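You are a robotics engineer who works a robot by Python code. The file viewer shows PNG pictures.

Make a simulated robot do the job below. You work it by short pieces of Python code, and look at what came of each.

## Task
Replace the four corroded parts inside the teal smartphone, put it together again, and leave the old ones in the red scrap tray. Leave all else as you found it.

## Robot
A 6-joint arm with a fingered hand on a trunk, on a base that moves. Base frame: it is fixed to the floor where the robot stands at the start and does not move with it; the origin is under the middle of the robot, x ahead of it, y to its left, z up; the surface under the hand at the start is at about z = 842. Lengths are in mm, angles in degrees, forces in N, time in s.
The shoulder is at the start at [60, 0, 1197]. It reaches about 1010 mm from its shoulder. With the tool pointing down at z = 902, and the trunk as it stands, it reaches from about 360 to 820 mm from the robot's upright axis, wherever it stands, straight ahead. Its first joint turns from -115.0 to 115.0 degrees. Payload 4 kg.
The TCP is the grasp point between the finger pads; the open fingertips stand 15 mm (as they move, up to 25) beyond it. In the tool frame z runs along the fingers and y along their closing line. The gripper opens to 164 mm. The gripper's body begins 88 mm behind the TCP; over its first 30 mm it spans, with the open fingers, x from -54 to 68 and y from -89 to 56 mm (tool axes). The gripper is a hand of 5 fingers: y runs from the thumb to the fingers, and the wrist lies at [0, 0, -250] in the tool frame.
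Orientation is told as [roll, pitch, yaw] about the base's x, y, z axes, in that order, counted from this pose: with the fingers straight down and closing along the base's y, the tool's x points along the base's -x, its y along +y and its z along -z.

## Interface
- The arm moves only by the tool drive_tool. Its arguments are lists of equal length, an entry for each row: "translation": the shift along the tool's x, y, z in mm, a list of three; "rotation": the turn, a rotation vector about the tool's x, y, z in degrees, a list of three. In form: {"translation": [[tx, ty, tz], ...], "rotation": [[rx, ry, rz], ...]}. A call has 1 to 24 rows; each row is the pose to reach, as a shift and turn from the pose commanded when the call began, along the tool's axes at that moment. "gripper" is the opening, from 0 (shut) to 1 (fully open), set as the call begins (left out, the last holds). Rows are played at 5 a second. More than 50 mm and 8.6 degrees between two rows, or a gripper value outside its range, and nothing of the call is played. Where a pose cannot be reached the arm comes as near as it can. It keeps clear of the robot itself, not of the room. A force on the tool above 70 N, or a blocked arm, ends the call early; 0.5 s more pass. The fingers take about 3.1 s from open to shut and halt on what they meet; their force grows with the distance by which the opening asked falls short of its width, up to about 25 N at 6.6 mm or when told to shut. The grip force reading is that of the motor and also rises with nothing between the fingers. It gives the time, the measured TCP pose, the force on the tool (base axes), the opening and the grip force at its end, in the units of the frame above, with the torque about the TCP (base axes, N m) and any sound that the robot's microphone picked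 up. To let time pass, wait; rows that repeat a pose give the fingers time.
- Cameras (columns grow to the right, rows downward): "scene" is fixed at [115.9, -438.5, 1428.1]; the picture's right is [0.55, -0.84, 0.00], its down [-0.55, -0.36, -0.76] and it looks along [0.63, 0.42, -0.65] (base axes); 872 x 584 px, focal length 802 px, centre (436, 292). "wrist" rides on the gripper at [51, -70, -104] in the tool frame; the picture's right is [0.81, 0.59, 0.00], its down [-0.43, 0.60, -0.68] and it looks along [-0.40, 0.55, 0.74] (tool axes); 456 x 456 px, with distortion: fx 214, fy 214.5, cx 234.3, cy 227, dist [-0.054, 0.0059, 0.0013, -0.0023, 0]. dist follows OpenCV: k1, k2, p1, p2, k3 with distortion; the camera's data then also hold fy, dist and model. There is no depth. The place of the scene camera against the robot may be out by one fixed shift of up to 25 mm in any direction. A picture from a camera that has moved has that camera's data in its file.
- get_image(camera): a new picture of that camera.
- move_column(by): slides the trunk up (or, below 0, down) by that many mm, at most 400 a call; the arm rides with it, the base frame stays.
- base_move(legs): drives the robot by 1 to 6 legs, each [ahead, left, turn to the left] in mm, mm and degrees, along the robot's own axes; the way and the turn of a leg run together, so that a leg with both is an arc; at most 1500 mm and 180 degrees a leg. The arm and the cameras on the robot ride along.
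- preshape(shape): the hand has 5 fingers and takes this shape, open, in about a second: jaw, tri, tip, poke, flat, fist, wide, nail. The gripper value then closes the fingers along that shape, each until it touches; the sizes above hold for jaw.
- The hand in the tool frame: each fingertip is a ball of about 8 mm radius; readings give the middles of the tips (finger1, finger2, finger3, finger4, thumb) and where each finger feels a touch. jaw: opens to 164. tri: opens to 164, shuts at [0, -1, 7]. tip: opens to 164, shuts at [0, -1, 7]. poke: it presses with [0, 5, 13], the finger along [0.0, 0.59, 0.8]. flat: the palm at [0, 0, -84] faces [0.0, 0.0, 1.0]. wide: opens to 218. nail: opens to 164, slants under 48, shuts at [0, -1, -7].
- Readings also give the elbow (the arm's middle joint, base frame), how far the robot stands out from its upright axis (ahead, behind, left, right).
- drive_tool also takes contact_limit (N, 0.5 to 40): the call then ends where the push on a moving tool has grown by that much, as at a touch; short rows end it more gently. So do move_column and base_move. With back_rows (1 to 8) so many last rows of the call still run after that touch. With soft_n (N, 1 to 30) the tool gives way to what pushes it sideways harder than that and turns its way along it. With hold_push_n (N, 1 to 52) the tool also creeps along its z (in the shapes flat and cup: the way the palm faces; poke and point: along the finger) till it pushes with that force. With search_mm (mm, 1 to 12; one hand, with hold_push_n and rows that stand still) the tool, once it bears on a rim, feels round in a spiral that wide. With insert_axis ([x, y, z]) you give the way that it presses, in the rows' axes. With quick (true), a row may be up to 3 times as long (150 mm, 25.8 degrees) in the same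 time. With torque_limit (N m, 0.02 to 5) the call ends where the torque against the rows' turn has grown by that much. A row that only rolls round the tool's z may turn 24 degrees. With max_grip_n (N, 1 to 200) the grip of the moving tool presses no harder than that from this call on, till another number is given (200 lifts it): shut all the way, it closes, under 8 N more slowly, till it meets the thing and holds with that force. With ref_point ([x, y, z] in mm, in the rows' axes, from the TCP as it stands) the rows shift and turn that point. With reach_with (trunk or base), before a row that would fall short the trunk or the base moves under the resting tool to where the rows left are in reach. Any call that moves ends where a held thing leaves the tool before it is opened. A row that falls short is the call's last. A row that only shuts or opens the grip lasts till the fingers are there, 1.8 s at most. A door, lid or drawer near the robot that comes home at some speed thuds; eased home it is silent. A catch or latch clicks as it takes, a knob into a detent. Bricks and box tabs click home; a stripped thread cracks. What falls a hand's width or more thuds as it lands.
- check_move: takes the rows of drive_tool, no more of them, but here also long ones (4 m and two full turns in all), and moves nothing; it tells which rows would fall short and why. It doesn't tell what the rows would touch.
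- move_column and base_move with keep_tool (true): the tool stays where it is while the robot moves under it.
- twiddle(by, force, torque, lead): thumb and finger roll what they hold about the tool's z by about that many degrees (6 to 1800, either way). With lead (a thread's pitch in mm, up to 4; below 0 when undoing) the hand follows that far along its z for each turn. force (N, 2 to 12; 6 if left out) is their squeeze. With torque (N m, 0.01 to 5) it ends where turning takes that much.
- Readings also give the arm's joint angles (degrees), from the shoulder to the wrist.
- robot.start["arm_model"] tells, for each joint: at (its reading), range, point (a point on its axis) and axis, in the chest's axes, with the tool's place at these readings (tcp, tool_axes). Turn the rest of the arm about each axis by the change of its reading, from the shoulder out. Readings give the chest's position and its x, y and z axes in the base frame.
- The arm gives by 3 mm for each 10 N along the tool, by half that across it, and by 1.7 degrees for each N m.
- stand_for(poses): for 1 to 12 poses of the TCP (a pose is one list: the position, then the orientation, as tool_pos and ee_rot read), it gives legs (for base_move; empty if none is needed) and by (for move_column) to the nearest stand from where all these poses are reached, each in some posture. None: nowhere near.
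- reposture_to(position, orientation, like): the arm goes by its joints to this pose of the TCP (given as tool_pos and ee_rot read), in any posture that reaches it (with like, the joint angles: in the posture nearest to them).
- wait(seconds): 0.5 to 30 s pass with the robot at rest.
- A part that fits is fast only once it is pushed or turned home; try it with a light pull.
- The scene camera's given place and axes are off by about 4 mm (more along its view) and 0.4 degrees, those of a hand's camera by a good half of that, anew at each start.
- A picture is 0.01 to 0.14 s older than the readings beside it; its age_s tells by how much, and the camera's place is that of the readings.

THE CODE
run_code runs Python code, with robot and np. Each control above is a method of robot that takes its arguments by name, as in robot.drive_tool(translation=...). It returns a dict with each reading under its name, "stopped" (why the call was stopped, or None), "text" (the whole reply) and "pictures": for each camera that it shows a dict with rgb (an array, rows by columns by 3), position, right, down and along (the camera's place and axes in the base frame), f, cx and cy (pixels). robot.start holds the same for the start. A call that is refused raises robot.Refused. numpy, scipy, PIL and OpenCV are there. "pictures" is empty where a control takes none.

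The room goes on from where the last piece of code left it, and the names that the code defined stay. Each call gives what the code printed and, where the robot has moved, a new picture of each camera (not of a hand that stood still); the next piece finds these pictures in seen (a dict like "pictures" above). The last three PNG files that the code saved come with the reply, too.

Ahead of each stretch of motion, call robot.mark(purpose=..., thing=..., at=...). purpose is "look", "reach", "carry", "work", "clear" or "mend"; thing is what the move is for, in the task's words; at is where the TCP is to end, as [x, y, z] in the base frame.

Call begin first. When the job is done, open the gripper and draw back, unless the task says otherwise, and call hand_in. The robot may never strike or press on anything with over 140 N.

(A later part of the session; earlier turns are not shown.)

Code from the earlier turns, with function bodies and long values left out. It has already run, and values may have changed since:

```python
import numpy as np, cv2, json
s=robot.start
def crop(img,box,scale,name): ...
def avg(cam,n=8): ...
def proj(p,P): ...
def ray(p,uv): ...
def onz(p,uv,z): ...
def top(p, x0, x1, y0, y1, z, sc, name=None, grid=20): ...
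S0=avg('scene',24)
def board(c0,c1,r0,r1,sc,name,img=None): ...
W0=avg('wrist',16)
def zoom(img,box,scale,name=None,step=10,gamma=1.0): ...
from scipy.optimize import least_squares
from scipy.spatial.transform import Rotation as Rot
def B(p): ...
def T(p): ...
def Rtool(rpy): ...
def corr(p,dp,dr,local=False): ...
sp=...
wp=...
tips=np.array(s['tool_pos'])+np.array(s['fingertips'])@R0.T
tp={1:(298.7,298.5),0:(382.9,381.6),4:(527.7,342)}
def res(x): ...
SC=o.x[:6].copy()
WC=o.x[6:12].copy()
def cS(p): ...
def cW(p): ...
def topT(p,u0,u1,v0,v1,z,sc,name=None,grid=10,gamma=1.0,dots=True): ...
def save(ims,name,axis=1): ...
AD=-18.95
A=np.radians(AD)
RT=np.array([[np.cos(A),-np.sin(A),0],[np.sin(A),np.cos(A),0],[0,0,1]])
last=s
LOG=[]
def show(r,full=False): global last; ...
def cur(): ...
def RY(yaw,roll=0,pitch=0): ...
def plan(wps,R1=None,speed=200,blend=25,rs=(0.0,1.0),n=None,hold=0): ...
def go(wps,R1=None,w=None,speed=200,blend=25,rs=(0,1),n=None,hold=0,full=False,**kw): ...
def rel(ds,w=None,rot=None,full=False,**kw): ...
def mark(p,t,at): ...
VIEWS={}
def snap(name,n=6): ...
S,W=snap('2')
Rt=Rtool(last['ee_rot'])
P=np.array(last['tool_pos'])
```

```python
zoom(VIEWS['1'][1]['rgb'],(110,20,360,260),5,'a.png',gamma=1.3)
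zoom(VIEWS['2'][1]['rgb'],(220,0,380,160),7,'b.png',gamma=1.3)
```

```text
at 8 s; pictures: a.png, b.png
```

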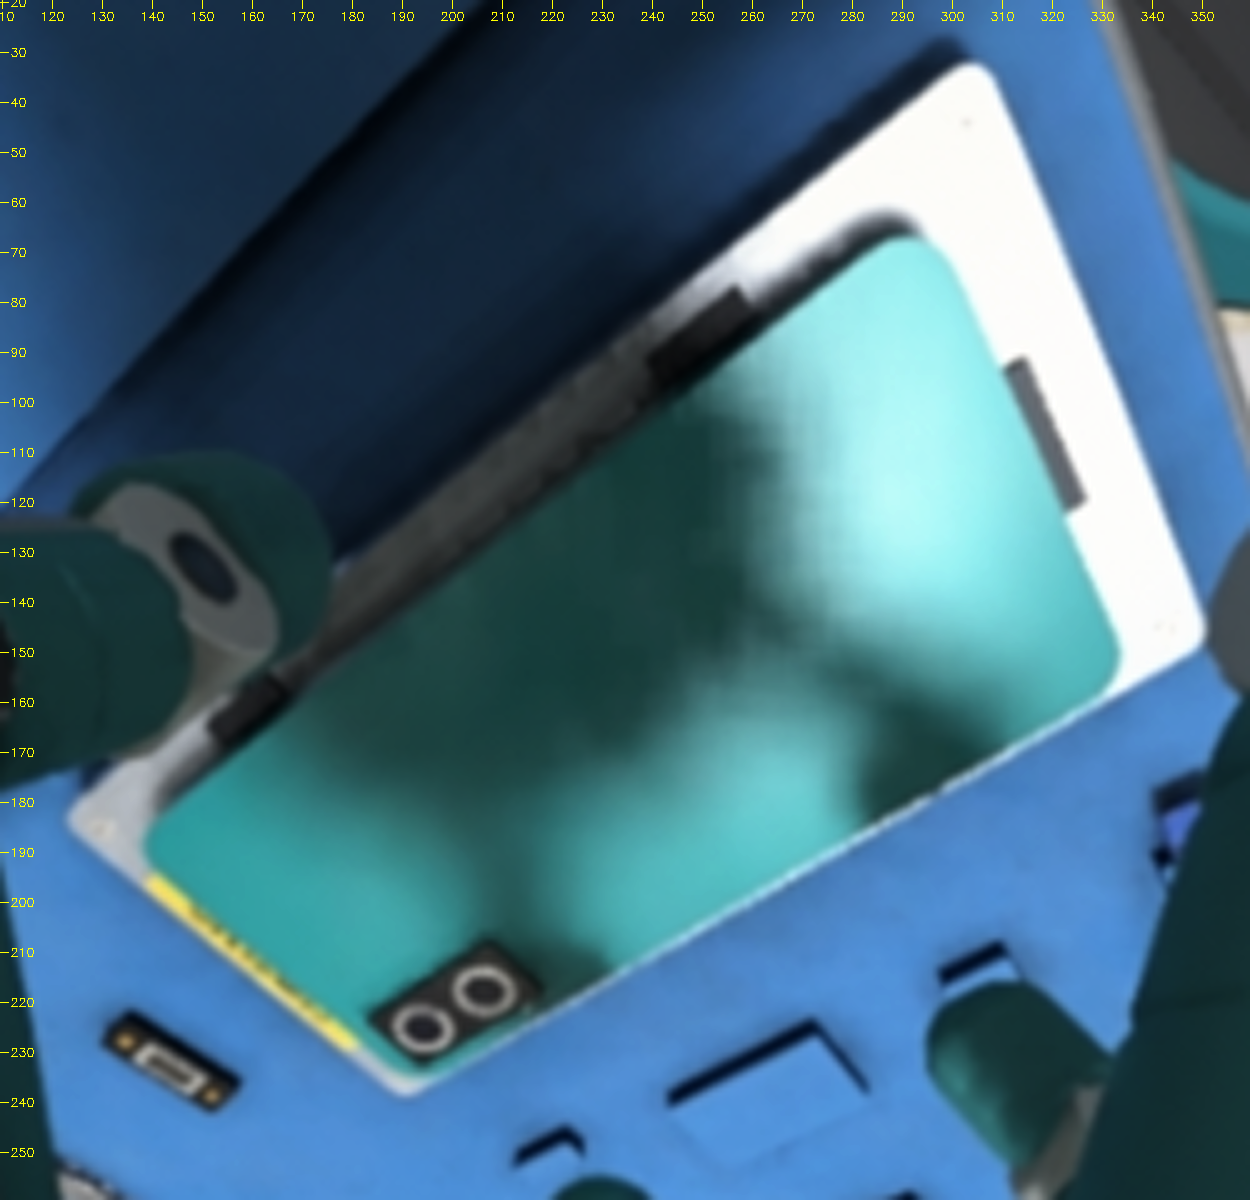

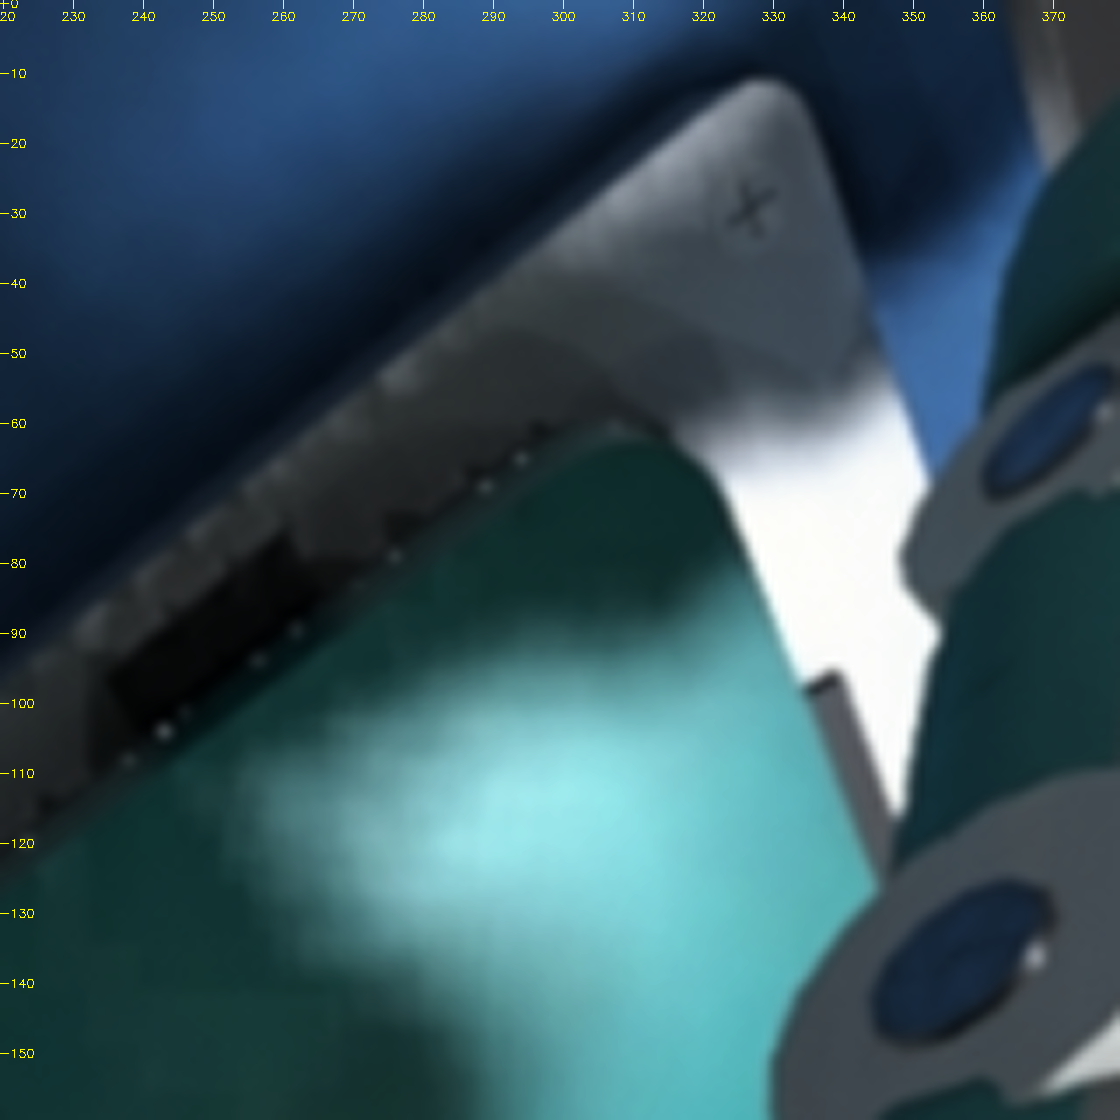

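```python
from scipy.ndimage import map_coordinates, gaussian_filter1d
def edgepts(p,a,b,n=8,rng=2.5,sign=0,ch=None):
    # subpixel edge points near the 3D segment a-b (table frame); normal = left of a->b seen from above
    a=np.array(a,float);b=np.array(b,float); img=p['rgb'].astype(float); out=[]
    d=(b-a)/np.linalg.norm(b-a); nn=np.array([-d[1],d[0],0]); L=np.linalg.norm(b-a)
    ts=np.arange(-rng,rng+.01,.1)
    for k in (np.arange(n)+.5)/n:
        al=np.linspace(-.5,.5,9)*L/n
        Pq=a+(k*L+al)[:,None,None]*d+ts[None,:,None]*nn
        uv=proj(p,B(Pq)); pr=np.stack([map_coordinates(img[...,c],[uv[...,1],uv[...,0]],order=3,prefilter=True,mode='nearest').mean(0) for c in range(3)],-1)
        g=np.gradient(gaussian_filter1d(pr,2,axis=0),axis=0)
        m=np.linalg.norm(g,axis=1) if sign==0 else sign*(g@(np.ones(3)/1.7 if ch is None else np.array(ch)))
        i=np.argmax(m[3:-3])+3
        out.append((proj(p,B(a+k*L*d+ts[i]*nn)),ts[i],m[i]*10))
    return out
OBS=[]  # (view,cam,name,uv,sigma)
for n in sp: OBS+=[('0',0,n,sp[n],.3),('0',1,n,wp[n],.3)]
OBS+=[('0',0,'sBL',(335.7,485.2),.3)]
for n,uv in dict(l1=(194.1,225.1),l2=(206.5,217.7),sTR=(129.7,184.9),sBR=(302.9,43.9),sBL=(341.1,144.7),gL=(151.9,238.3),gR=(134.7,227.7)).items(): OBS.append(('1',1,n,uv,.3))
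for n,uv in dict(l1=(181.7,259.7),l2=(196.3,251.9),gL=(134.7,267.9),sBR=(326.6,29.4)).items(): OBS.append(('2',1,n,uv,.3))
EO=[]
for vw,c,e,a,b in [('0',0,'R',(460,-63.5),(585,-63.5)),('0',0,'N',(446,-55),(446,0)),('0',0,'F',(600,-55),(600,-10)),
                   ('1',1,'R',(455,-63.5),(475,-63.5)),('1',1,'R',(575,-63.5),(590,-63.5)),('1',1,'N',(446,-55),(446,0)),('1',1,'F',(600,-55),(600,-10)),
                   ('2',1,'L',(475,10.5),(492,10.5)),('2',1,'L',(510,10.5),(535,10.5)),('2',1,'F',(600,-25),(600,0)),('2',1,'N',(446,-55),(446,-20))]:
    p=(cS,cW)[c](VIEWS[vw][c]); ee=edgepts(p,[*a,870.5],[*b,870.5],n=3,rng=2)
    print(vw,c,e,[(round(q[1],1),round(q[2])) for q in ee])
    EO+=[(vw,c,e,q[0]) for q in ee]
KN=[('0',0,tips[i],tp[i],1.5) for i in tp]
def BA(extra,verbose=True):
    global SC,WC,PT,VP,XC
    names=sorted({o[2] for o in OBS}); vs=sorted({o[0] for o in OBS if o[1]==1})
    def unpack(x):
        cams={('S'):corr(S0,x[:3],x[3:6])}
        for i,v in enumerate(vs):
            e=x[18+6*i:24+6*i]; cams[v]=corr(corr(VIEWS[v][1],x[6:9],x[9:12],True),e[:3],e[3:])
        return cams,dict(zip(names,x[18+6*len(vs):].reshape(-1,3)))
    def res(x):
        cams,P=unpack(x); r=[]
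        for v,c,n,uv,sg in OBS: r+=list((proj(cams[v if c else 'S'],B(P[n]))-uv)/sg)
        for v,c,Pk,uv,sg in KN: r+=list((proj(cams[v if c else 'S'],Pk)-uv)/sg)
        cu,cv,hl,hw,zc,yw=x[12:18]
        for v,c,e,uv in EO:
            q=T(onz(cams[v if c else 'S'],uv,zc)); du,dv=q[0]-cu,q[1]-cv; y=np.radians(yw); du,dv=du+y*dv,dv-y*du
            r.append({'R':dv+hw,'L':dv-hw,'N':du+hl,'F':du-hl}[e]/.4)
        r+=list(x[:3]/12)+list(x[3:6]/.3)+list(x[6:9]/[2,2,4])+list(x[9:12]/.25)
        for i in range(len(vs)): r+=list(x[18+6*i:24+6*i]/[.25,.25,.25,.07,.07,.07])
        r+=extra(P,x[12:18]); return np.array(r)
    P0=[]
    for n in names:
        if n in PT: P0.append(PT[n])
        else:
            o=[o for o in OBS if o[2]==n][0]; P0.append(T(onz((cS,cW)[o[1]](VIEWS[o[0]][o[1]]),o[3],855)))
    x0=np.r_[SC,WC,XC,np.zeros(6*len(vs)),np.ravel(P0)]
    o=least_squares(res,x0,loss='soft_l1',f_scale=2); SC=o.x[:6].copy();WC=o.x[6:12].copy();XC=o.x[12:18].copy(); cams,PT=unpack(o.x)
    if verbose:
        print('cost',round(o.cost,1),'n',len(o.fun),'SC',SC.round(2),'WC',WC.round(2),'cover',XC.round(2))
        for n in names: print(n,PT[n].round(2),end='; ')
        print(); print('view errs',o.x[18:18+6*len(vs)].reshape(-1,6).round(2))
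    return o
PT={}; XC=np.array([523,-26,77,37,868,0.])
def ex0(P,c): return [(P['l1'][2]-P['l2'][2])/.1,(P['sTR'][2]-P['sBR'][2])/.1,(P['sBL'][2]-P['sBR'][2])/.1,(P['gL'][2]-P['gR'][2])/.1,(P['yL'][2]-P['yR'][2])/.1]
o=BA(ex0)
def ex1(P,c): return ex0(P,c)+[(c[4]-865.1)/.6,(c[1]+c[3]-14.3)/.7,(c[1]-c[3]+62.8)/1.5]
o=BA(ex1); print(o.fun.round(1))
```

```text
0 0 R [(np.float64(-0.1), 72), (np.float64(-0.1), 58), (np.float64(-0.3), 91)]
0 0 N [(np.float64(0.6), 141), (np.float64(0.6), 135), (np.float64(0.5), 101)]
0 0 F [(np.float64(0.0), 68), (np.float64(0.0), 82), (np.float64(-0.1), 76)]
1 1 R [(np.float64(-0.3), 199), (np.float64(-0.3), 189), (np.float64(-0.3), 172)]
1 1 R [(np.float64(-0.4), 64), (np.float64(-0.4), 62), (np.float64(-0.3), 40)]
1 1 N [(np.float64(0.5), 33), (np.float64(0.5), 88), (np.float64(0.2), 101)]
1 1 F [(np.float64(-0.4), 50), (np.float64(-0.6), 40), (np.float64(-0.4), 40)]
2 1 L [(np.float64(-0.8), 46), (np.float64(-0.8), 89), (np.float64(-1.0), 78)]
2 1 L [(np.float64(-0.6), 12), (np.float64(-0.6), 11), (np.float64(-0.6), 11)]
2 1 F [(np.float64(1.0), 12), (np.float64(0.9), 12), (np.float64(0.6), 12)]
2 1 N [(np.float64(-0.3), 206), (np.float64(-0.1), 103), (np.float64(0.0), 39)]
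cost 24.3 n 138 SC [ 3.25 16.24  0.23  0.08  0.26 -0.11] WC [3.84 0.22 1.62 0.27 0.3  0.01] cover [ 5.2320e+02 -2.5610e+01  7.7800e+01  3.7610e+01  8.6869e+02 -1.0000e-02]
gL [659.19  -2.68 848.29]; gR [661.37 -26.29 848.29]; l1 [586.47  -1.46 871.15]; l2 [570.2   -1.42 871.15]; ring [ 700.23 -154.71  849.14]; sBL [436.59  14.34 856.39]; sBR [435.41 -66.08 856.4 ]; sTR [611.28 -66.02 856.41]; wsq [442.62  72.81 854.71]; yL [614.62   2.32 855.69]; yR [614.07 -53.35 855.69]; 
view errs [[-0.02 -0.06  0.04  0.03 -0.03 -0.02]
 [ 0.15 -0.   -0.26  0.    0.02  0.04]
 [-0.14  0.09  0.2  -0.02  0.03 -0.02]]
cost 26.0 n 141 SC [ 4.29 17.02 -0.27 -0.    0.26 -0.14] WC [ 3.83 -0.01  4.97  0.33  0.23 -0.05] cover [ 5.2467e+02 -2.3820e+01  7.8140e+01  3.7780e+01  8.6532e+02 -1.0000e-02]
gL [660.93  -1.   845.11]; gR [663.14 -24.67 845.11]; l1 [5.8792e+02 2.0000e-01 8.6812e+02]; l2 [5.7161e+02 2.4000e-01 8.6812e+02]; ring [ 702.22 -153.52  846.05]; sBL [437.69  16.11 853.11]; sBR [436.5  -64.51 853.13]; sTR [613.   -64.47 853.13]; wsq [443.71  74.85 851.21]; yL [616.21   4.01 852.52]; yR [615.71 -51.8  852.52]; 
view errs [[ 0.05 -0.1   0.11  0.02 -0.07 -0.04]
 [ 0.12  0.06 -0.25 -0.    0.04  0.05]
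 [-0.16  0.09  0.11  0.    0.04 -0.01]]
[-0.8 -0.5 -0.7 -0.4  0.2 -0.3 -0.2  0.1 -0.   0.6 -0.3  0.3 -0.8  0.
  1.1  0.1 -0.   0.5 -0.2 -0.   0.1 -0.1  0.   0.1 -0.2 -0.2 -0.3 -0.4
 -0.5  0.5 -0.7  0.4 -0.2 -0.  -0.2 -0.1  0.6 -0.2  0.8 -0.   3.   1.3
 -0.3 -0.4 -0.5 -0.5  0.2  0.2 -1.4  0.5  2.9  1.8  0.2  0.4  0.  -0.2
  0.2  0.   0.7  0.  -0.1  0.2 -0.  -0.3 -0.1  0.3  0.5 -1.1 -1.   0.
 -0.3 -0.2 -0.6  0.4  0.3  0.4 -0.6 -0.7 -0.6  0.3  0.3  0.3  0.   0.
  0.3 -0.6 -0.6  0.2  0.8  1.2  0.5 -0.2 -0.2 -0.7  0.3  0.3  0.3 -0.4
 -0.3  0.3  0.4 -0.1 -0.4  0.4  1.4 -0.  -0.   0.9 -0.5  1.9 -0.   1.2
  1.3  0.9 -0.2  0.2 -0.4  0.4  0.3 -0.9 -0.5  0.5  0.2 -1.  -0.   0.5
  0.7 -0.6  0.4  0.4  0.   0.6 -0.2 -0.   0.1 -0.1 -0.  -0.   0.4 -0.5
  0.8]
at 8 s; pictures: none, as the robot has not moved
```

```python
CP=np.array([525.0,-21.0,872.8]); CR=RY(-0.1,0.1,0.15)
def plan(wps,R1=None,speed=200,blend=25,rs=(0.0,1.0),n=None,hold=0,pre=0):
    p0=CP; R0=CR; R1=R0 if R1 is None else R1
    P=[p0]+[np.array(w,float) for w in wps]
    pts=[P[0]]
    for i in range(1,len(P)-1):
        a,b,c=P[i-1],P[i],P[i+1]; la=np.linalg.norm(b-a); lc=np.linalg.norm(c-b)
        bl=blend[i-1] if hasattr(blend,'__len__') else blend
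        q0=b+(a-b)/la*min(bl,la*(.5 if i>1 else .7)); q1=b+(c-b)/lc*min(bl,lc*(.5 if i<len(P)-2 else .7))
        for t in np.linspace(0,1,12): pts.append((1-t)**2*q0+2*t*(1-t)*b+t*t*q1)
    pts.append(P[-1]); pts=np.array(pts)
    d=np.r_[0,np.cumsum(np.linalg.norm(np.diff(pts,axis=0),axis=1)+1e-9)]; L=d[-1]
    rv=Rot.from_matrix(R0.T@R1).as_rotvec(degrees=True); ang=np.linalg.norm(rv)
    nn=n or 1
    while True:
        t=np.arange(1,nn+1)/nn; a=0.3
        f=np.where(t<a,t*t/(2*a),np.where(t>1-a,1-a-(1-t)**2/(2*a),t-a/2))/(1-a)
        Q=np.stack([np.interp(f*L,d,pts[:,k]) for k in range(3)],1)
        g=np.clip((f-rs[0])/(rs[1]-rs[0]),0,1)
        st=np.linalg.norm(np.diff(np.r_[[p0],Q],axis=0),axis=1).max(); sa=(np.diff(np.r_[0,g])*ang).max()
        if st<=min(speed/5,49) and sa<=8.4: break
        nn+=1
    tr=(B(Q)-B(p0))@R0; ro=g[:,None]*rv
    tr=np.r_[np.zeros((pre,3)),tr,np.repeat(tr[-1:],hold,0)]; ro=np.r_[np.zeros((pre,3)),ro,np.repeat(ro[-1:],hold,0)]
    return tr,ro
def show(r,full=False):
    global last; last=r; LOG.append({k:v for k,v in r.items() if k!='pictures'})
    e=r['ee_rot']; yaw=(e[2]-AD+180)%360-180
    print('t',r['time'],'T',T(r['tool_pos']).round(2),'cmd',CP.round(2),'rot',e[0],e[1],round(yaw,2),'F',T(r['force']).round(1),'M',T(r['moment']).round(2),'w',r['width'],'g',r['grasp_force'],'stop',r['stopped'])
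    ex={k:v for k,v in r.items() if k not in s and k not in('text','pictures','touch') and not k.startswith('joints allow')}
    if ex: print('   ',ex)
    if r.get('touch'):
        Rt=Rtool(e); print('    touch',[None if t is None else T(np.array(r['tool_pos'])+Rt@np.array(t)).round(1).tolist() for t in r['touch']])
    extra=[l for l in r['text'].split('\n') if l.split(':')[0] not in r]
    if extra: print('    TEXT',extra)
    if full: print('    tips',r['fingertips'],'touch',r.get('touch'),'joints',r['joint angles'])
    return r
def drive(tr,ro,w=None,full=False,**kw):
    global CP,CR
    if w is not None: kw['gripper']=w/164
    r=robot.drive_tool(translation=np.round(tr,3).tolist(),rotation=np.round(ro,3).tolist(),**kw)
    if r['stopped'] is None and 'hold_push_n' not in kw and 'soft_n' not in kw:
        CP=CP+T(CR@tr[-1]); CR=CR@Rot.from_rotvec(ro[-1],degrees=True).as_matrix()
    else:
        CP=T(r['tool_pos'])-T(r['force'])*[.15,.15,.3]
        if np.abs(ro).max()>0.3 or 'soft_n' in kw: CR=Rtool(r['ee_rot'])
    return show(r,full)
def go(wps,R1=None,w=None,speed=200,blend=25,rs=(0,1),n=None,hold=0,pre=0,full=False,**kw):
    tr,ro=plan(wps,R1,speed,blend,rs,n,hold,pre)
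    assert len(tr)<=24,len(tr)
    return drive(tr,ro,w,full,**kw)
def rel(ds,w=None,rot=None,full=False,**kw):
    tr=B(np.array(ds,float))@CR
    ro=np.zeros_like(tr) if rot is None else B(np.array(rot,float))@CR
    return drive(tr,ro,w,full,**kw)
def tipsT(r=None):
    r=r or last; return T(np.array(r['tool_pos'])+np.array(r['fingertips'])@Rtool(r['ee_rot']).T).round(1)
mark('mend','back cover of the teal smartphone',[524.7,-19,869.3])
go([[525.3,-18.8,869.0]],RY(0),w=96,pre=3,speed=15,contact_limit=5,full=True)
print(tipsT())
```

```text
t 10.1 T [523.81 -20.08 879.6 ] cmd [523.83 -20.13 879.48] rot 1.4 0.2 -0.25 F [-0.1  0.3  0.4] M [-0.01  0.01 -0.01] w 97.1 g 0.1 stop stopped in row 1: the force on the tool changed by as much as was asked; the commanded pose now lies on the row's line, as far along as the tool got
    {'stopped in row 1': "the force on the tool changed by as much as was asked; the commanded pose now lies on the row's line, as far along as the tool got"}
    tips [[112.7, -36.1, -10.5], [31.2, 45.0, 5.5], [-32.1, 45.3, 6.0], [-112.1, -36.4, -9.7], [-0.1, -57.6, 6.1]] touch None joints [24.6, 35.4, 0.0, 115.0, 2.6, 29.9, -97.6]
[[411.  -55.9 889.6]
 [492.8  25.2 875.3]
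 [556.1  25.2 874.6]
 [635.8 -57.2 888. ]
 [523.6 -77.5 872.1]]
at 10 s; pictures: scene, wrist
```

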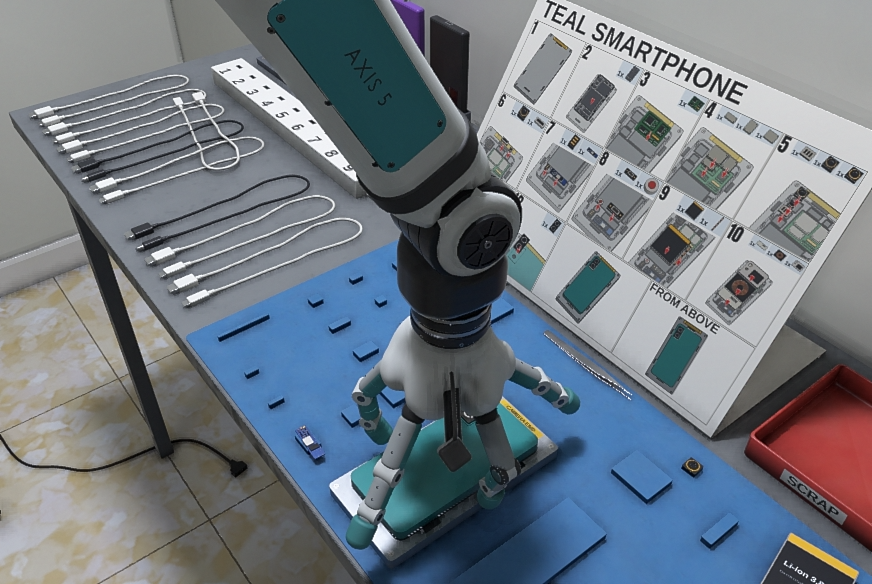

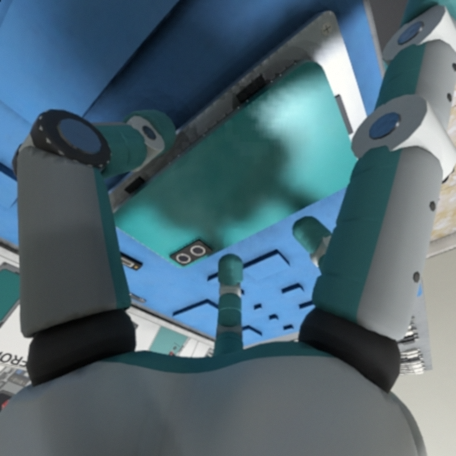

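```python
print(robot.check_move(translation=[[0,0,0]],rotation=[[0,0,0]])['text'])
rel([[0,0,-2],[0,0,-4]],contact_limit=5,full=True)
```

```text
every row is in reach
fingertips at the last pose, as now bent (base frame): [[372.0, -186.0, 889.0], [474.0, -136.0, 874.0], [534.0, -157.0, 874.0], [583.0, -260.0, 888.0], [470.0, -244.0, 872.0]]
t 11.0 T [524.42 -20.62 875.7 ] cmd [523.83 -20.13 875.48] rot 1.4 0.2 -0.25 F [-0.1  0.4  0.5] M [-0.02  0.   -0.02] w 95.6 g 0.1 stop None
    tips [[112.7, -36.1, -10.5], [33.7, 45.0, 5.7], [-32.1, 45.3, 6.0], [-112.1, -35.6, -9.9], [0.5, -55.5, 6.3]] touch None joints [24.5, 35.8, 0.0, 115.0, 2.7, 29.6, -97.7]
at 11 s; pictures: scene, wrist
```

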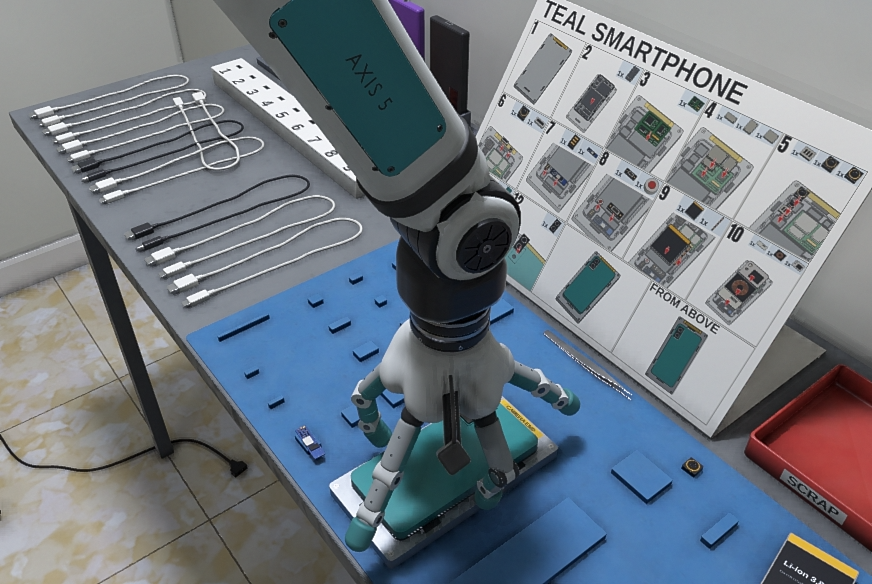

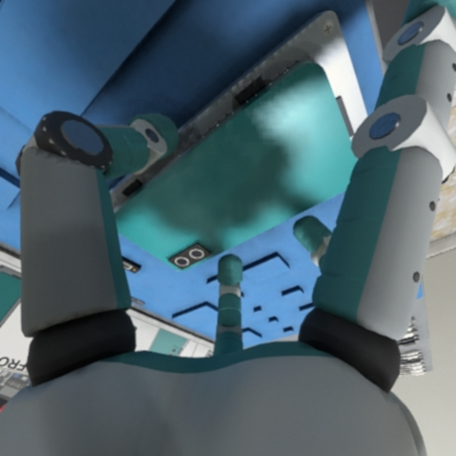

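```python
def sync(force=True):
    global CP,CR
    CP=T(last['tool_pos'])-(T(last['force'])*[.15,.15,.3] if force else 0); CR=Rtool(last['ee_rot'])
sync(False)
go([[524.7,-19,869.2]],RY(0),speed=15,contact_limit=5,full=True); print(tipsT())
if last['stopped'] is None:
    rel([[0,0,0]]*3,w=0,max_grip_n=14,full=True); print(tipsT())
```

```text
t 12.2 T [525.09 -17.95 869.5 ] cmd [524.7 -19.  869.2] rot -0.4 -0.1 -0.35 F [0.1 0.8 0.9] M [ 0.05 -0.    0.01] w 95.6 g 0.1 stop None
    tips [[113.0, -37.3, -11.8], [33.7, 45.0, 5.7], [-33.0, 44.9, 6.4], [-112.1, -35.6, -9.9], [0.5, -55.5, 6.3]] touch None joints [23.5, 36.6, 0.0, 115.0, -0.5, 28.3, -93.8]
[[411.8 -54.5 881.4]
 [491.7  27.2 863.4]
 [558.4  26.7 862.8]
 [637.  -54.2 879.8]
 [524.3 -73.5 863.6]]
t 17.8 T [524.86 -16.98 868.4 ] cmd [524.7 -19.  869.2] rot 0.0 0.1 -0.25 F [-0.   5.  -1.1] M [ 0.17 -0.01 -0.01] w 85.3 g 13.4 stop None
    {'mean force': [0.86, 2.55, -0.31]}
    touch [None, [491.0, 23.3, 852.5], [556.6, 22.7, 852.3], None, [524.6, -62.0, 862.5]]
    tips [[89.0, -29.0, 3.9], [28.6, 42.6, 7.5], [-28.7, 42.2, 6.6], [-89.1, -28.5, 5.0], [0.1, -50.7, 5.7]] touch [None, [34.0, 40.1, 16.0], [-31.6, 39.8, 16.0], None, [0.1, -45.0, 5.9]] joints [23.5, 36.6, 0.0, 115.0, 0.2, 28.4, -94.4]
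[[435.7 -45.6 864.7]
 [496.4  25.7 860.9]
 [553.7  25.1 861.7]
 [613.8 -45.9 863.2]
 [524.5 -67.7 862.7]]
at 18 s; pictures: scene, wrist
```

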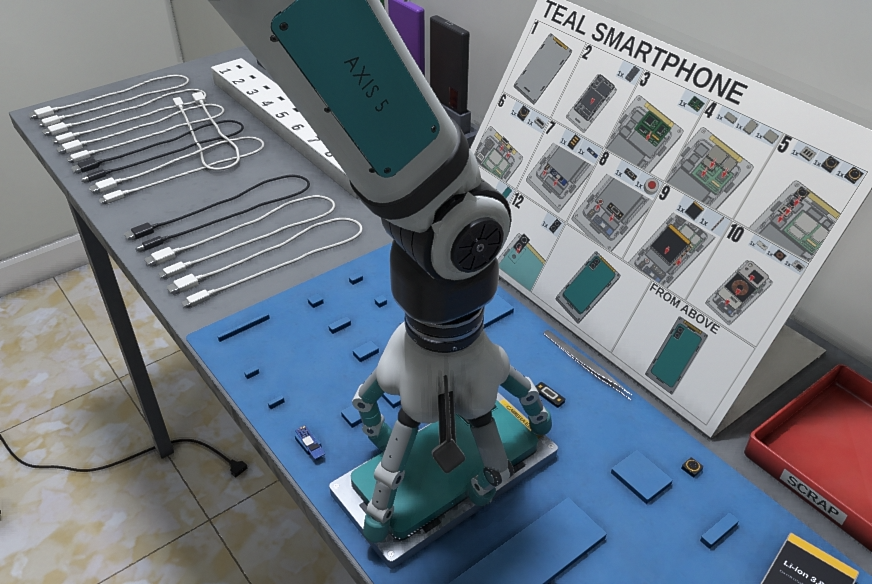

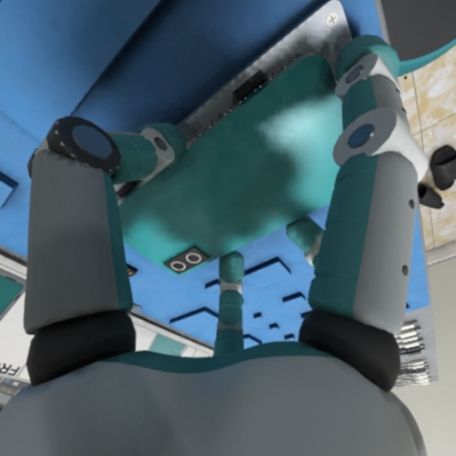

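```python
rel([[0,0,0],[0,0,0],[0,-0.6,1.3],[0,-0.6,1.3]],w=91,full=True); print(tipsT())
```

```text
t 22.2 T [524.68 -17.99 868.  ] cmd [524.7 -19.6 870.5] rot -0.1 0.1 -0.25 F [ 0.8  1.6 -1.6] M [-0.02 -0.02  0.03] w 91.5 g 0.0 stop None
    touch [None, None, [560.4, 23.9, 851.7], None, None]
    tips [[112.2, -35.8, -9.6], [31.3, 43.7, 7.8], [-30.8, 44.3, 7.6], [-110.6, -37.3, -10.2], [0.3, -54.3, 6.6]] touch [None, None, [-35.6, 42.1, 16.2], None, None] joints [23.7, 36.6, 0.0, 114.9, 0.1, 28.5, -94.5]
[[412.3 -53.3 877.9]
 [493.6  25.8 860.2]
 [555.7  26.2 860.3]
 [635.1 -55.8 878.1]
 [524.1 -72.3 861.5]]
at 22 s; pictures: scene, wrist
```

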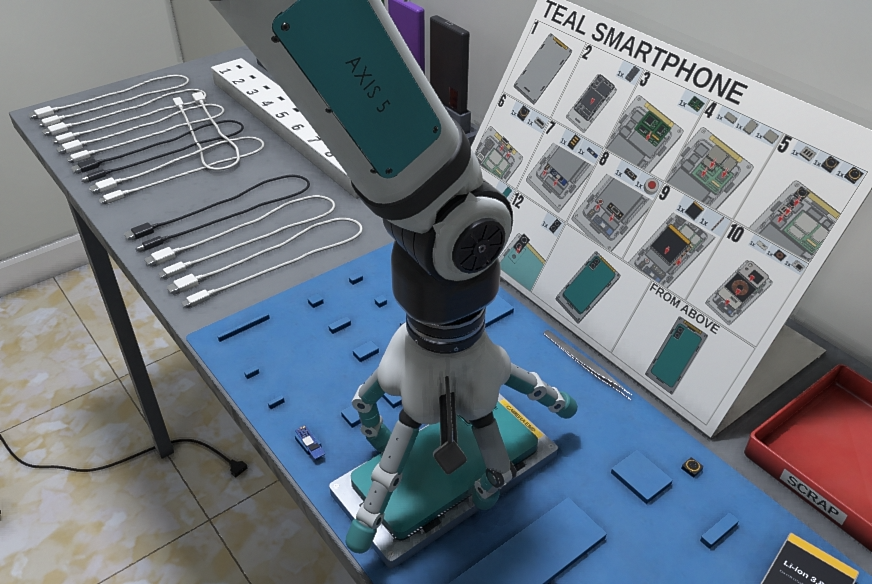

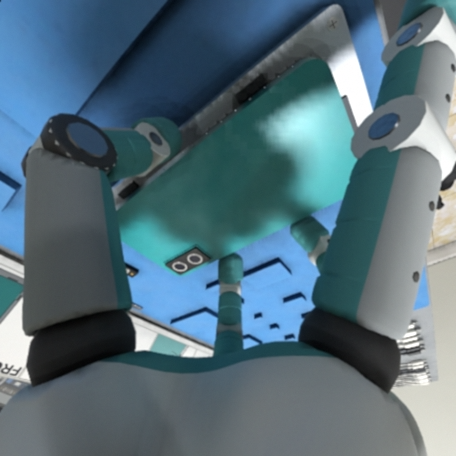

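```python
import re,ast
def cmdtips(n=6):
    out=[]; R=Rtool(last['ee_rot'])
    for k in range(n):
        d=np.ones(3)*((k+.5)/n-.5)
        t=robot.check_move(translation=[(R.T@d).tolist()],rotation=[[0,0,0]])
        m=re.search(r'base frame\): (\[\[.*?\]\])',t['text']); out.append(np.array(ast.literal_eval(m.group(1)))-d)
    return T(np.mean(out,0))
ct=cmdtips(); print(ct.round(2)); print((ct-tipsT()).round(2))
print(robot.check_move(translation=[[0,0,0]],rotation=[[0,0,0]]).keys())
```

```text
[[412.45 -54.69 879.83]
 [493.43  25.1  862.67]
 [555.46  25.07 862.83]
 [636.51 -54.94 880.33]
 [524.4  -72.82 864.17]]
[[ 0.15 -1.39  1.93]
 [-0.17 -0.7   2.47]
 [-0.24 -1.13  2.53]
 [ 1.41  0.86  2.23]
 [ 0.3  -0.52  2.67]]
dict_keys(['stopped', 'text', 'every row is in reach', 'fingertips at the last pose, as now bent (base frame)', 'pictures'])
at 22 s; pictures: scene, wrist
```

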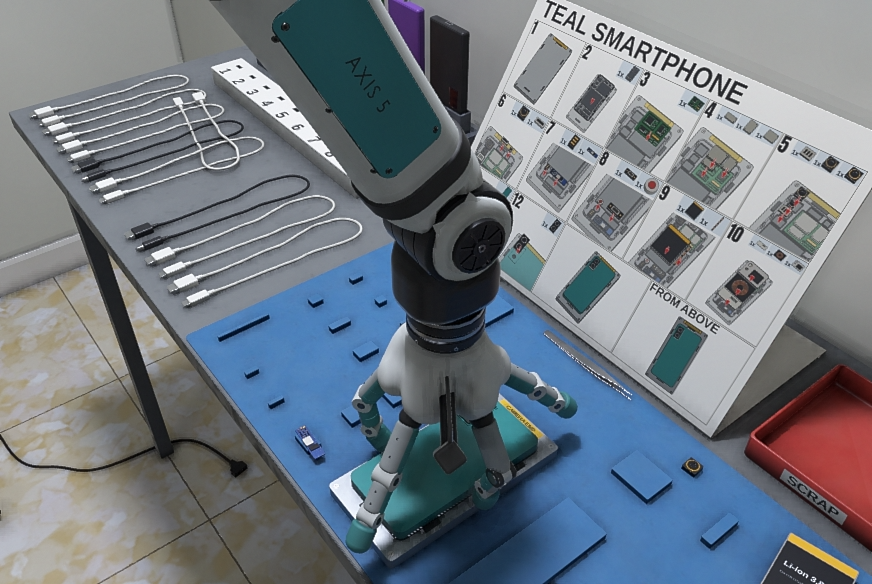

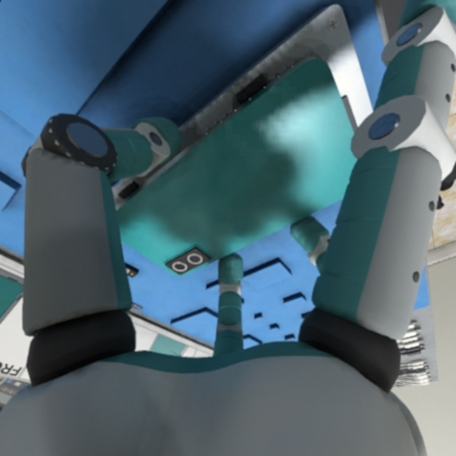

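```python
rel([[0,0.3,0.8],[0,0.3,1.6]],w=95,full=True); print(tipsT())
```

```text
t 22.9 T [523.95 -18.34 872.9 ] cmd [524.7 -19.3 872.1] rot -0.1 0.1 -0.25 F [ 0.2 -0.3  0.7] M [-0.01  0.02  0.02] w 94.4 g 0.1 stop None
    tips [[112.1, -36.7, -10.4], [32.2, 44.2, 7.0], [-33.3, 44.7, 6.7], [-111.7, -36.6, -9.6], [0.3, -55.2, 5.7]] touch None joints [23.7, 36.2, 0.0, 115.1, 0.1, 28.7, -94.6]
[[411.7 -54.5 883.6]
 [491.9  26.  865.9]
 [557.4  26.2 866.1]
 [635.5 -55.4 882.4]
 [523.4 -73.6 867.3]]
at 23 s; pictures: scene, wrist
```

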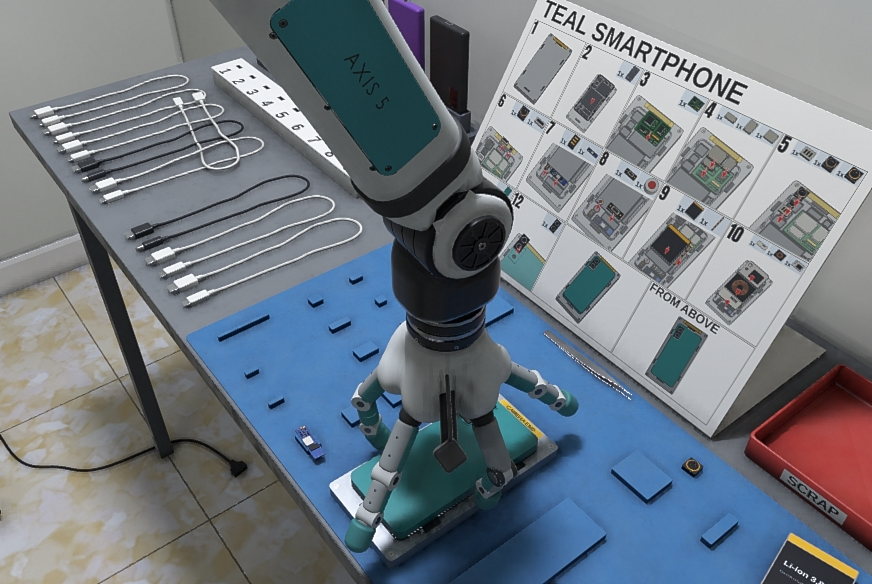

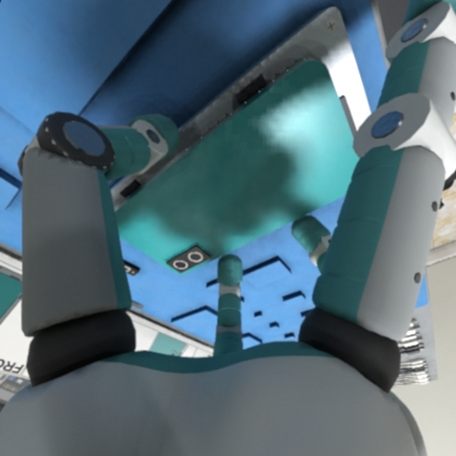

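```python
rel([[0,0,0],[0,0,-1],[0,0,-2]],w=87,contact_limit=3,full=True); print(tipsT())
```

```text
t 24.2 T [525.98 -18.71 870.8 ] cmd [524.7 -19.3 870.1] rot -0.1 0.1 -0.25 F [-1.   0.4 -0.4] M [-0.02  0.03  0.01] w 87.8 g 0.1 stop None
    tips [[113.0, -36.2, -10.8], [29.1, 42.3, 6.1], [-30.3, 41.7, 6.6], [-112.2, -37.5, -10.2], [0.0, -51.8, 5.6]] touch None joints [23.6, 36.6, 0.0, 114.9, 0.1, 28.6, -94.5]
[[412.8 -54.4 881.9]
 [497.1  23.7 864.7]
 [556.5  22.9 864.1]
 [638.  -56.7 880.9]
 [525.7 -70.5 865.3]]
at 24 s; pictures: scene, wrist
```

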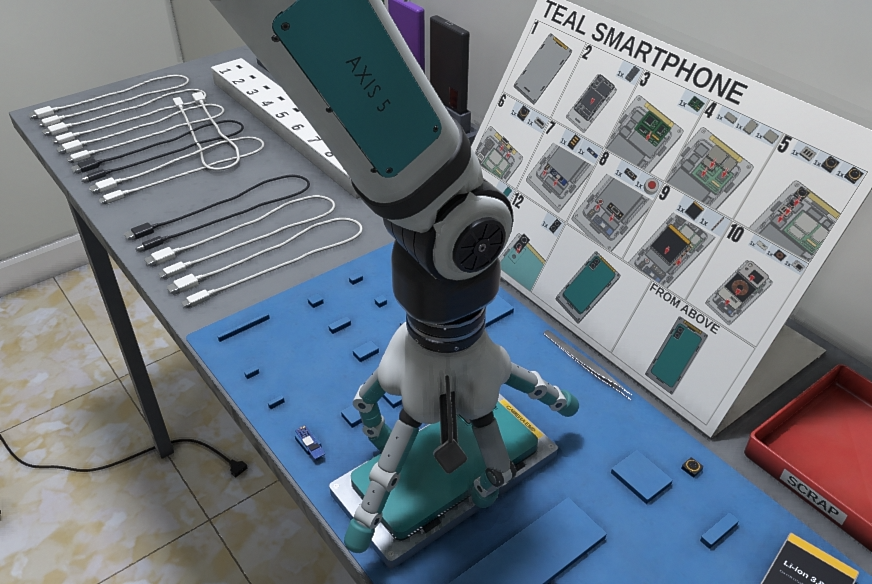

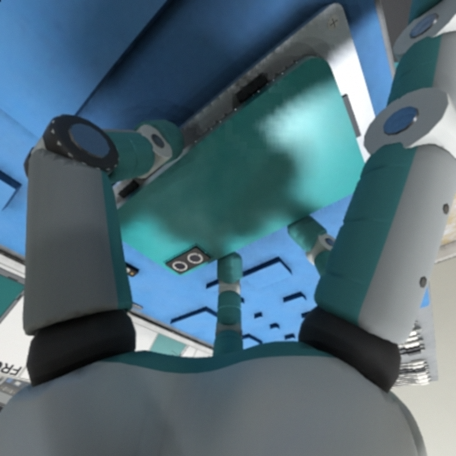

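```python
rel([[0,0,-0.7],[0,0,-1.5]],contact_limit=3,full=True)
rel([[0,0,0]]*2,w=0,max_grip_n=14,full=True); print(tipsT())
```

```text
t 25.4 T [525.95 -18.93 869.9 ] cmd [525.92 -18.94 869.42] rot 0.0 0.0 -0.25 F [0.2 0.1 1.6] M [ 0.06 -0.06  0.  ] w 87.1 g 0.0 stop stopped in row 2: the force on the tool changed by as much as was asked; the commanded pose now lies on the row's line, as far along as the tool got
    {'stopped in row 2': "the force on the tool changed by as much as was asked; the commanded pose now lies on the row's line, as far along as the tool got"}
    touch [None, None, [558.8, 20.8, 854.1], None, None]
    tips [[113.0, -36.2, -10.8], [29.1, 42.3, 6.1], [-30.3, 41.4, 7.0], [-112.2, -37.5, -10.2], [0.0, -51.4, 5.9]] touch [None, None, [-32.7, 39.9, 15.8], None, None] joints [23.7, 36.4, 0.0, 115.0, 0.3, 28.4, -94.8]
t 26.6 T [525.89 -19.37 869.5 ] cmd [525.92 -18.94 869.42] rot -0.1 0.0 -0.25 F [-0.1 -1.2 -0.5] M [-0.03 -0.02  0.03] w 79.9 g 13.9 stop None
    {'mean force': [0.16, -0.33, 0.96]}
    touch [None, [499.1, 13.2, 863.7], [552.8, 13.6, 861.9], None, [526.3, -61.7, 864.2]]
    tips [[106.0, -33.6, -4.4], [27.0, 37.6, 6.4], [-27.3, 37.9, 5.9], [-105.9, -33.8, -5.4], [0.2, -47.8, 6.3]] touch [None, [26.9, 32.5, 5.7], [-26.8, 33.1, 7.5], None, [-0.6, -42.3, 5.4]] joints [23.7, 36.5, 0.0, 115.0, 0.1, 28.4, -94.6]
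[[419.7 -52.5 874. ]
 [499.1  18.3 863. ]
 [553.4  18.4 863.5]
 [631.6 -53.6 875. ]
 [525.5 -67.2 863.3]]
at 27 s; pictures: scene, wrist
```

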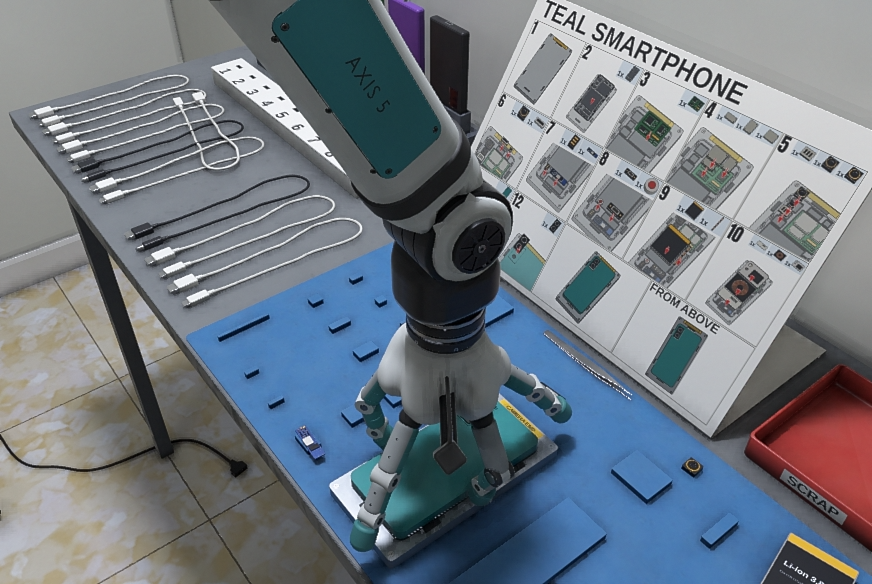

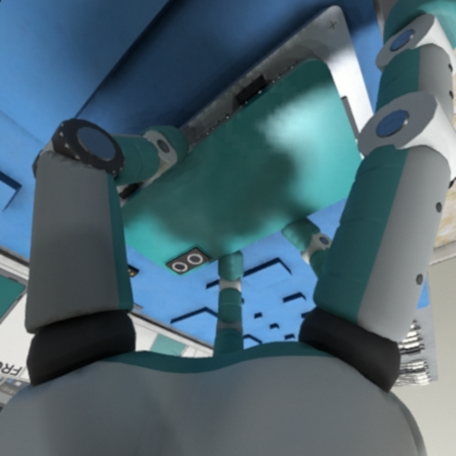

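```python
S,W=snap('cover_grip')
mark('work','back cover of the teal smartphone',[525.9,-19,882])
rel([[0,0,z] for z in (1,2,3.5,5,7,9,12)],contact_limit=20,full=True); print(tipsT())
```

```text
t 28.4 T [524.62 -19.07 883.4 ] cmd [525.92 -18.94 881.42] rot -0.1 0.0 -0.25 F [ 0.1  0.  -0.3] M [-0.02  0.02  0.01] w 79.5 g 13.8 stop None
    {'heard': 'pop'}
    touch [None, [497.3, 12.9, 877.1], [551.4, 12.7, 877.0], None, [524.8, -63.2, 876.7]]
    tips [[88.8, -29.7, 4.8], [27.0, 37.6, 6.4], [-27.3, 37.9, 5.9], [-92.4, -30.0, 3.8], [-0.5, -49.0, 7.1]] touch [None, [27.5, 31.9, 6.2], [-26.6, 31.9, 6.3], None, [-0.4, -44.1, 6.8]] joints [23.7, 34.7, 0.0, 115.5, 0.1, 29.8, -94.6]
[[435.7 -48.4 878.7]
 [497.8  18.6 876.9]
 [552.1  18.7 877.4]
 [616.9 -49.5 879.7]
 [524.9 -68.1 876.4]]
at 28 s; pictures: scene, wrist
```

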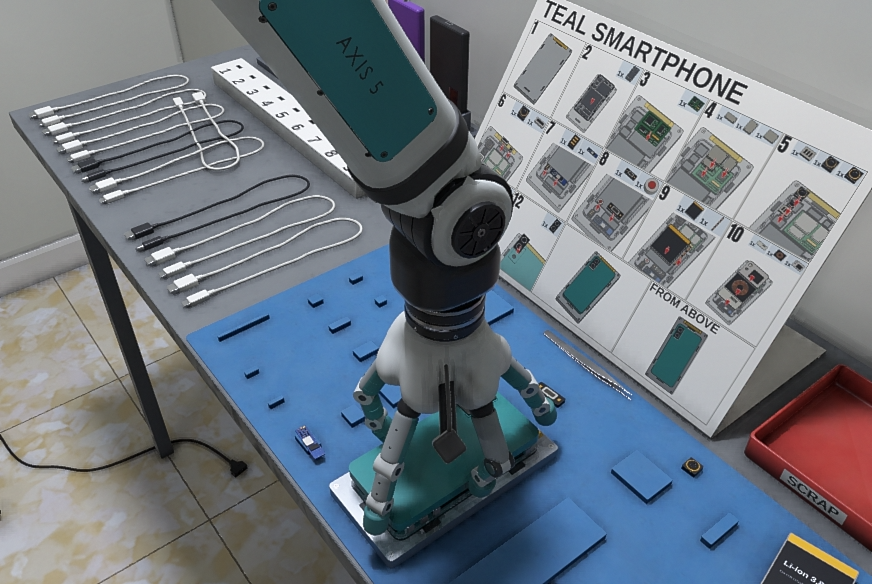

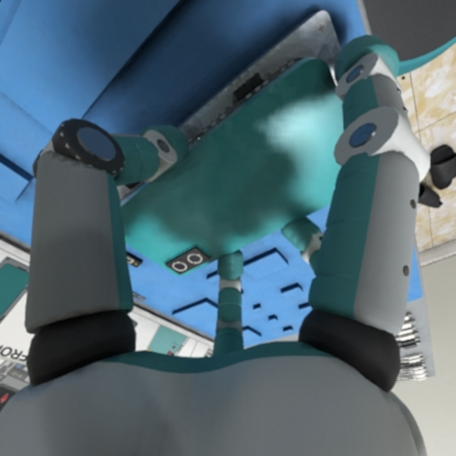

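```python
S,W=snap('cover_up')
save([topT(cS(S0),410,740,-330,-70,846,2.8,grid=20),topT(cW(VIEWS['1'][1]),410,740,-330,-70,846,2.8,grid=20,gamma=.7)],'a.png')
zoom(S['rgb'],(320,380,580,580),5.5,'b.png',gamma=.7)
```

```text
at 28 s; pictures: a.png, b.png
```

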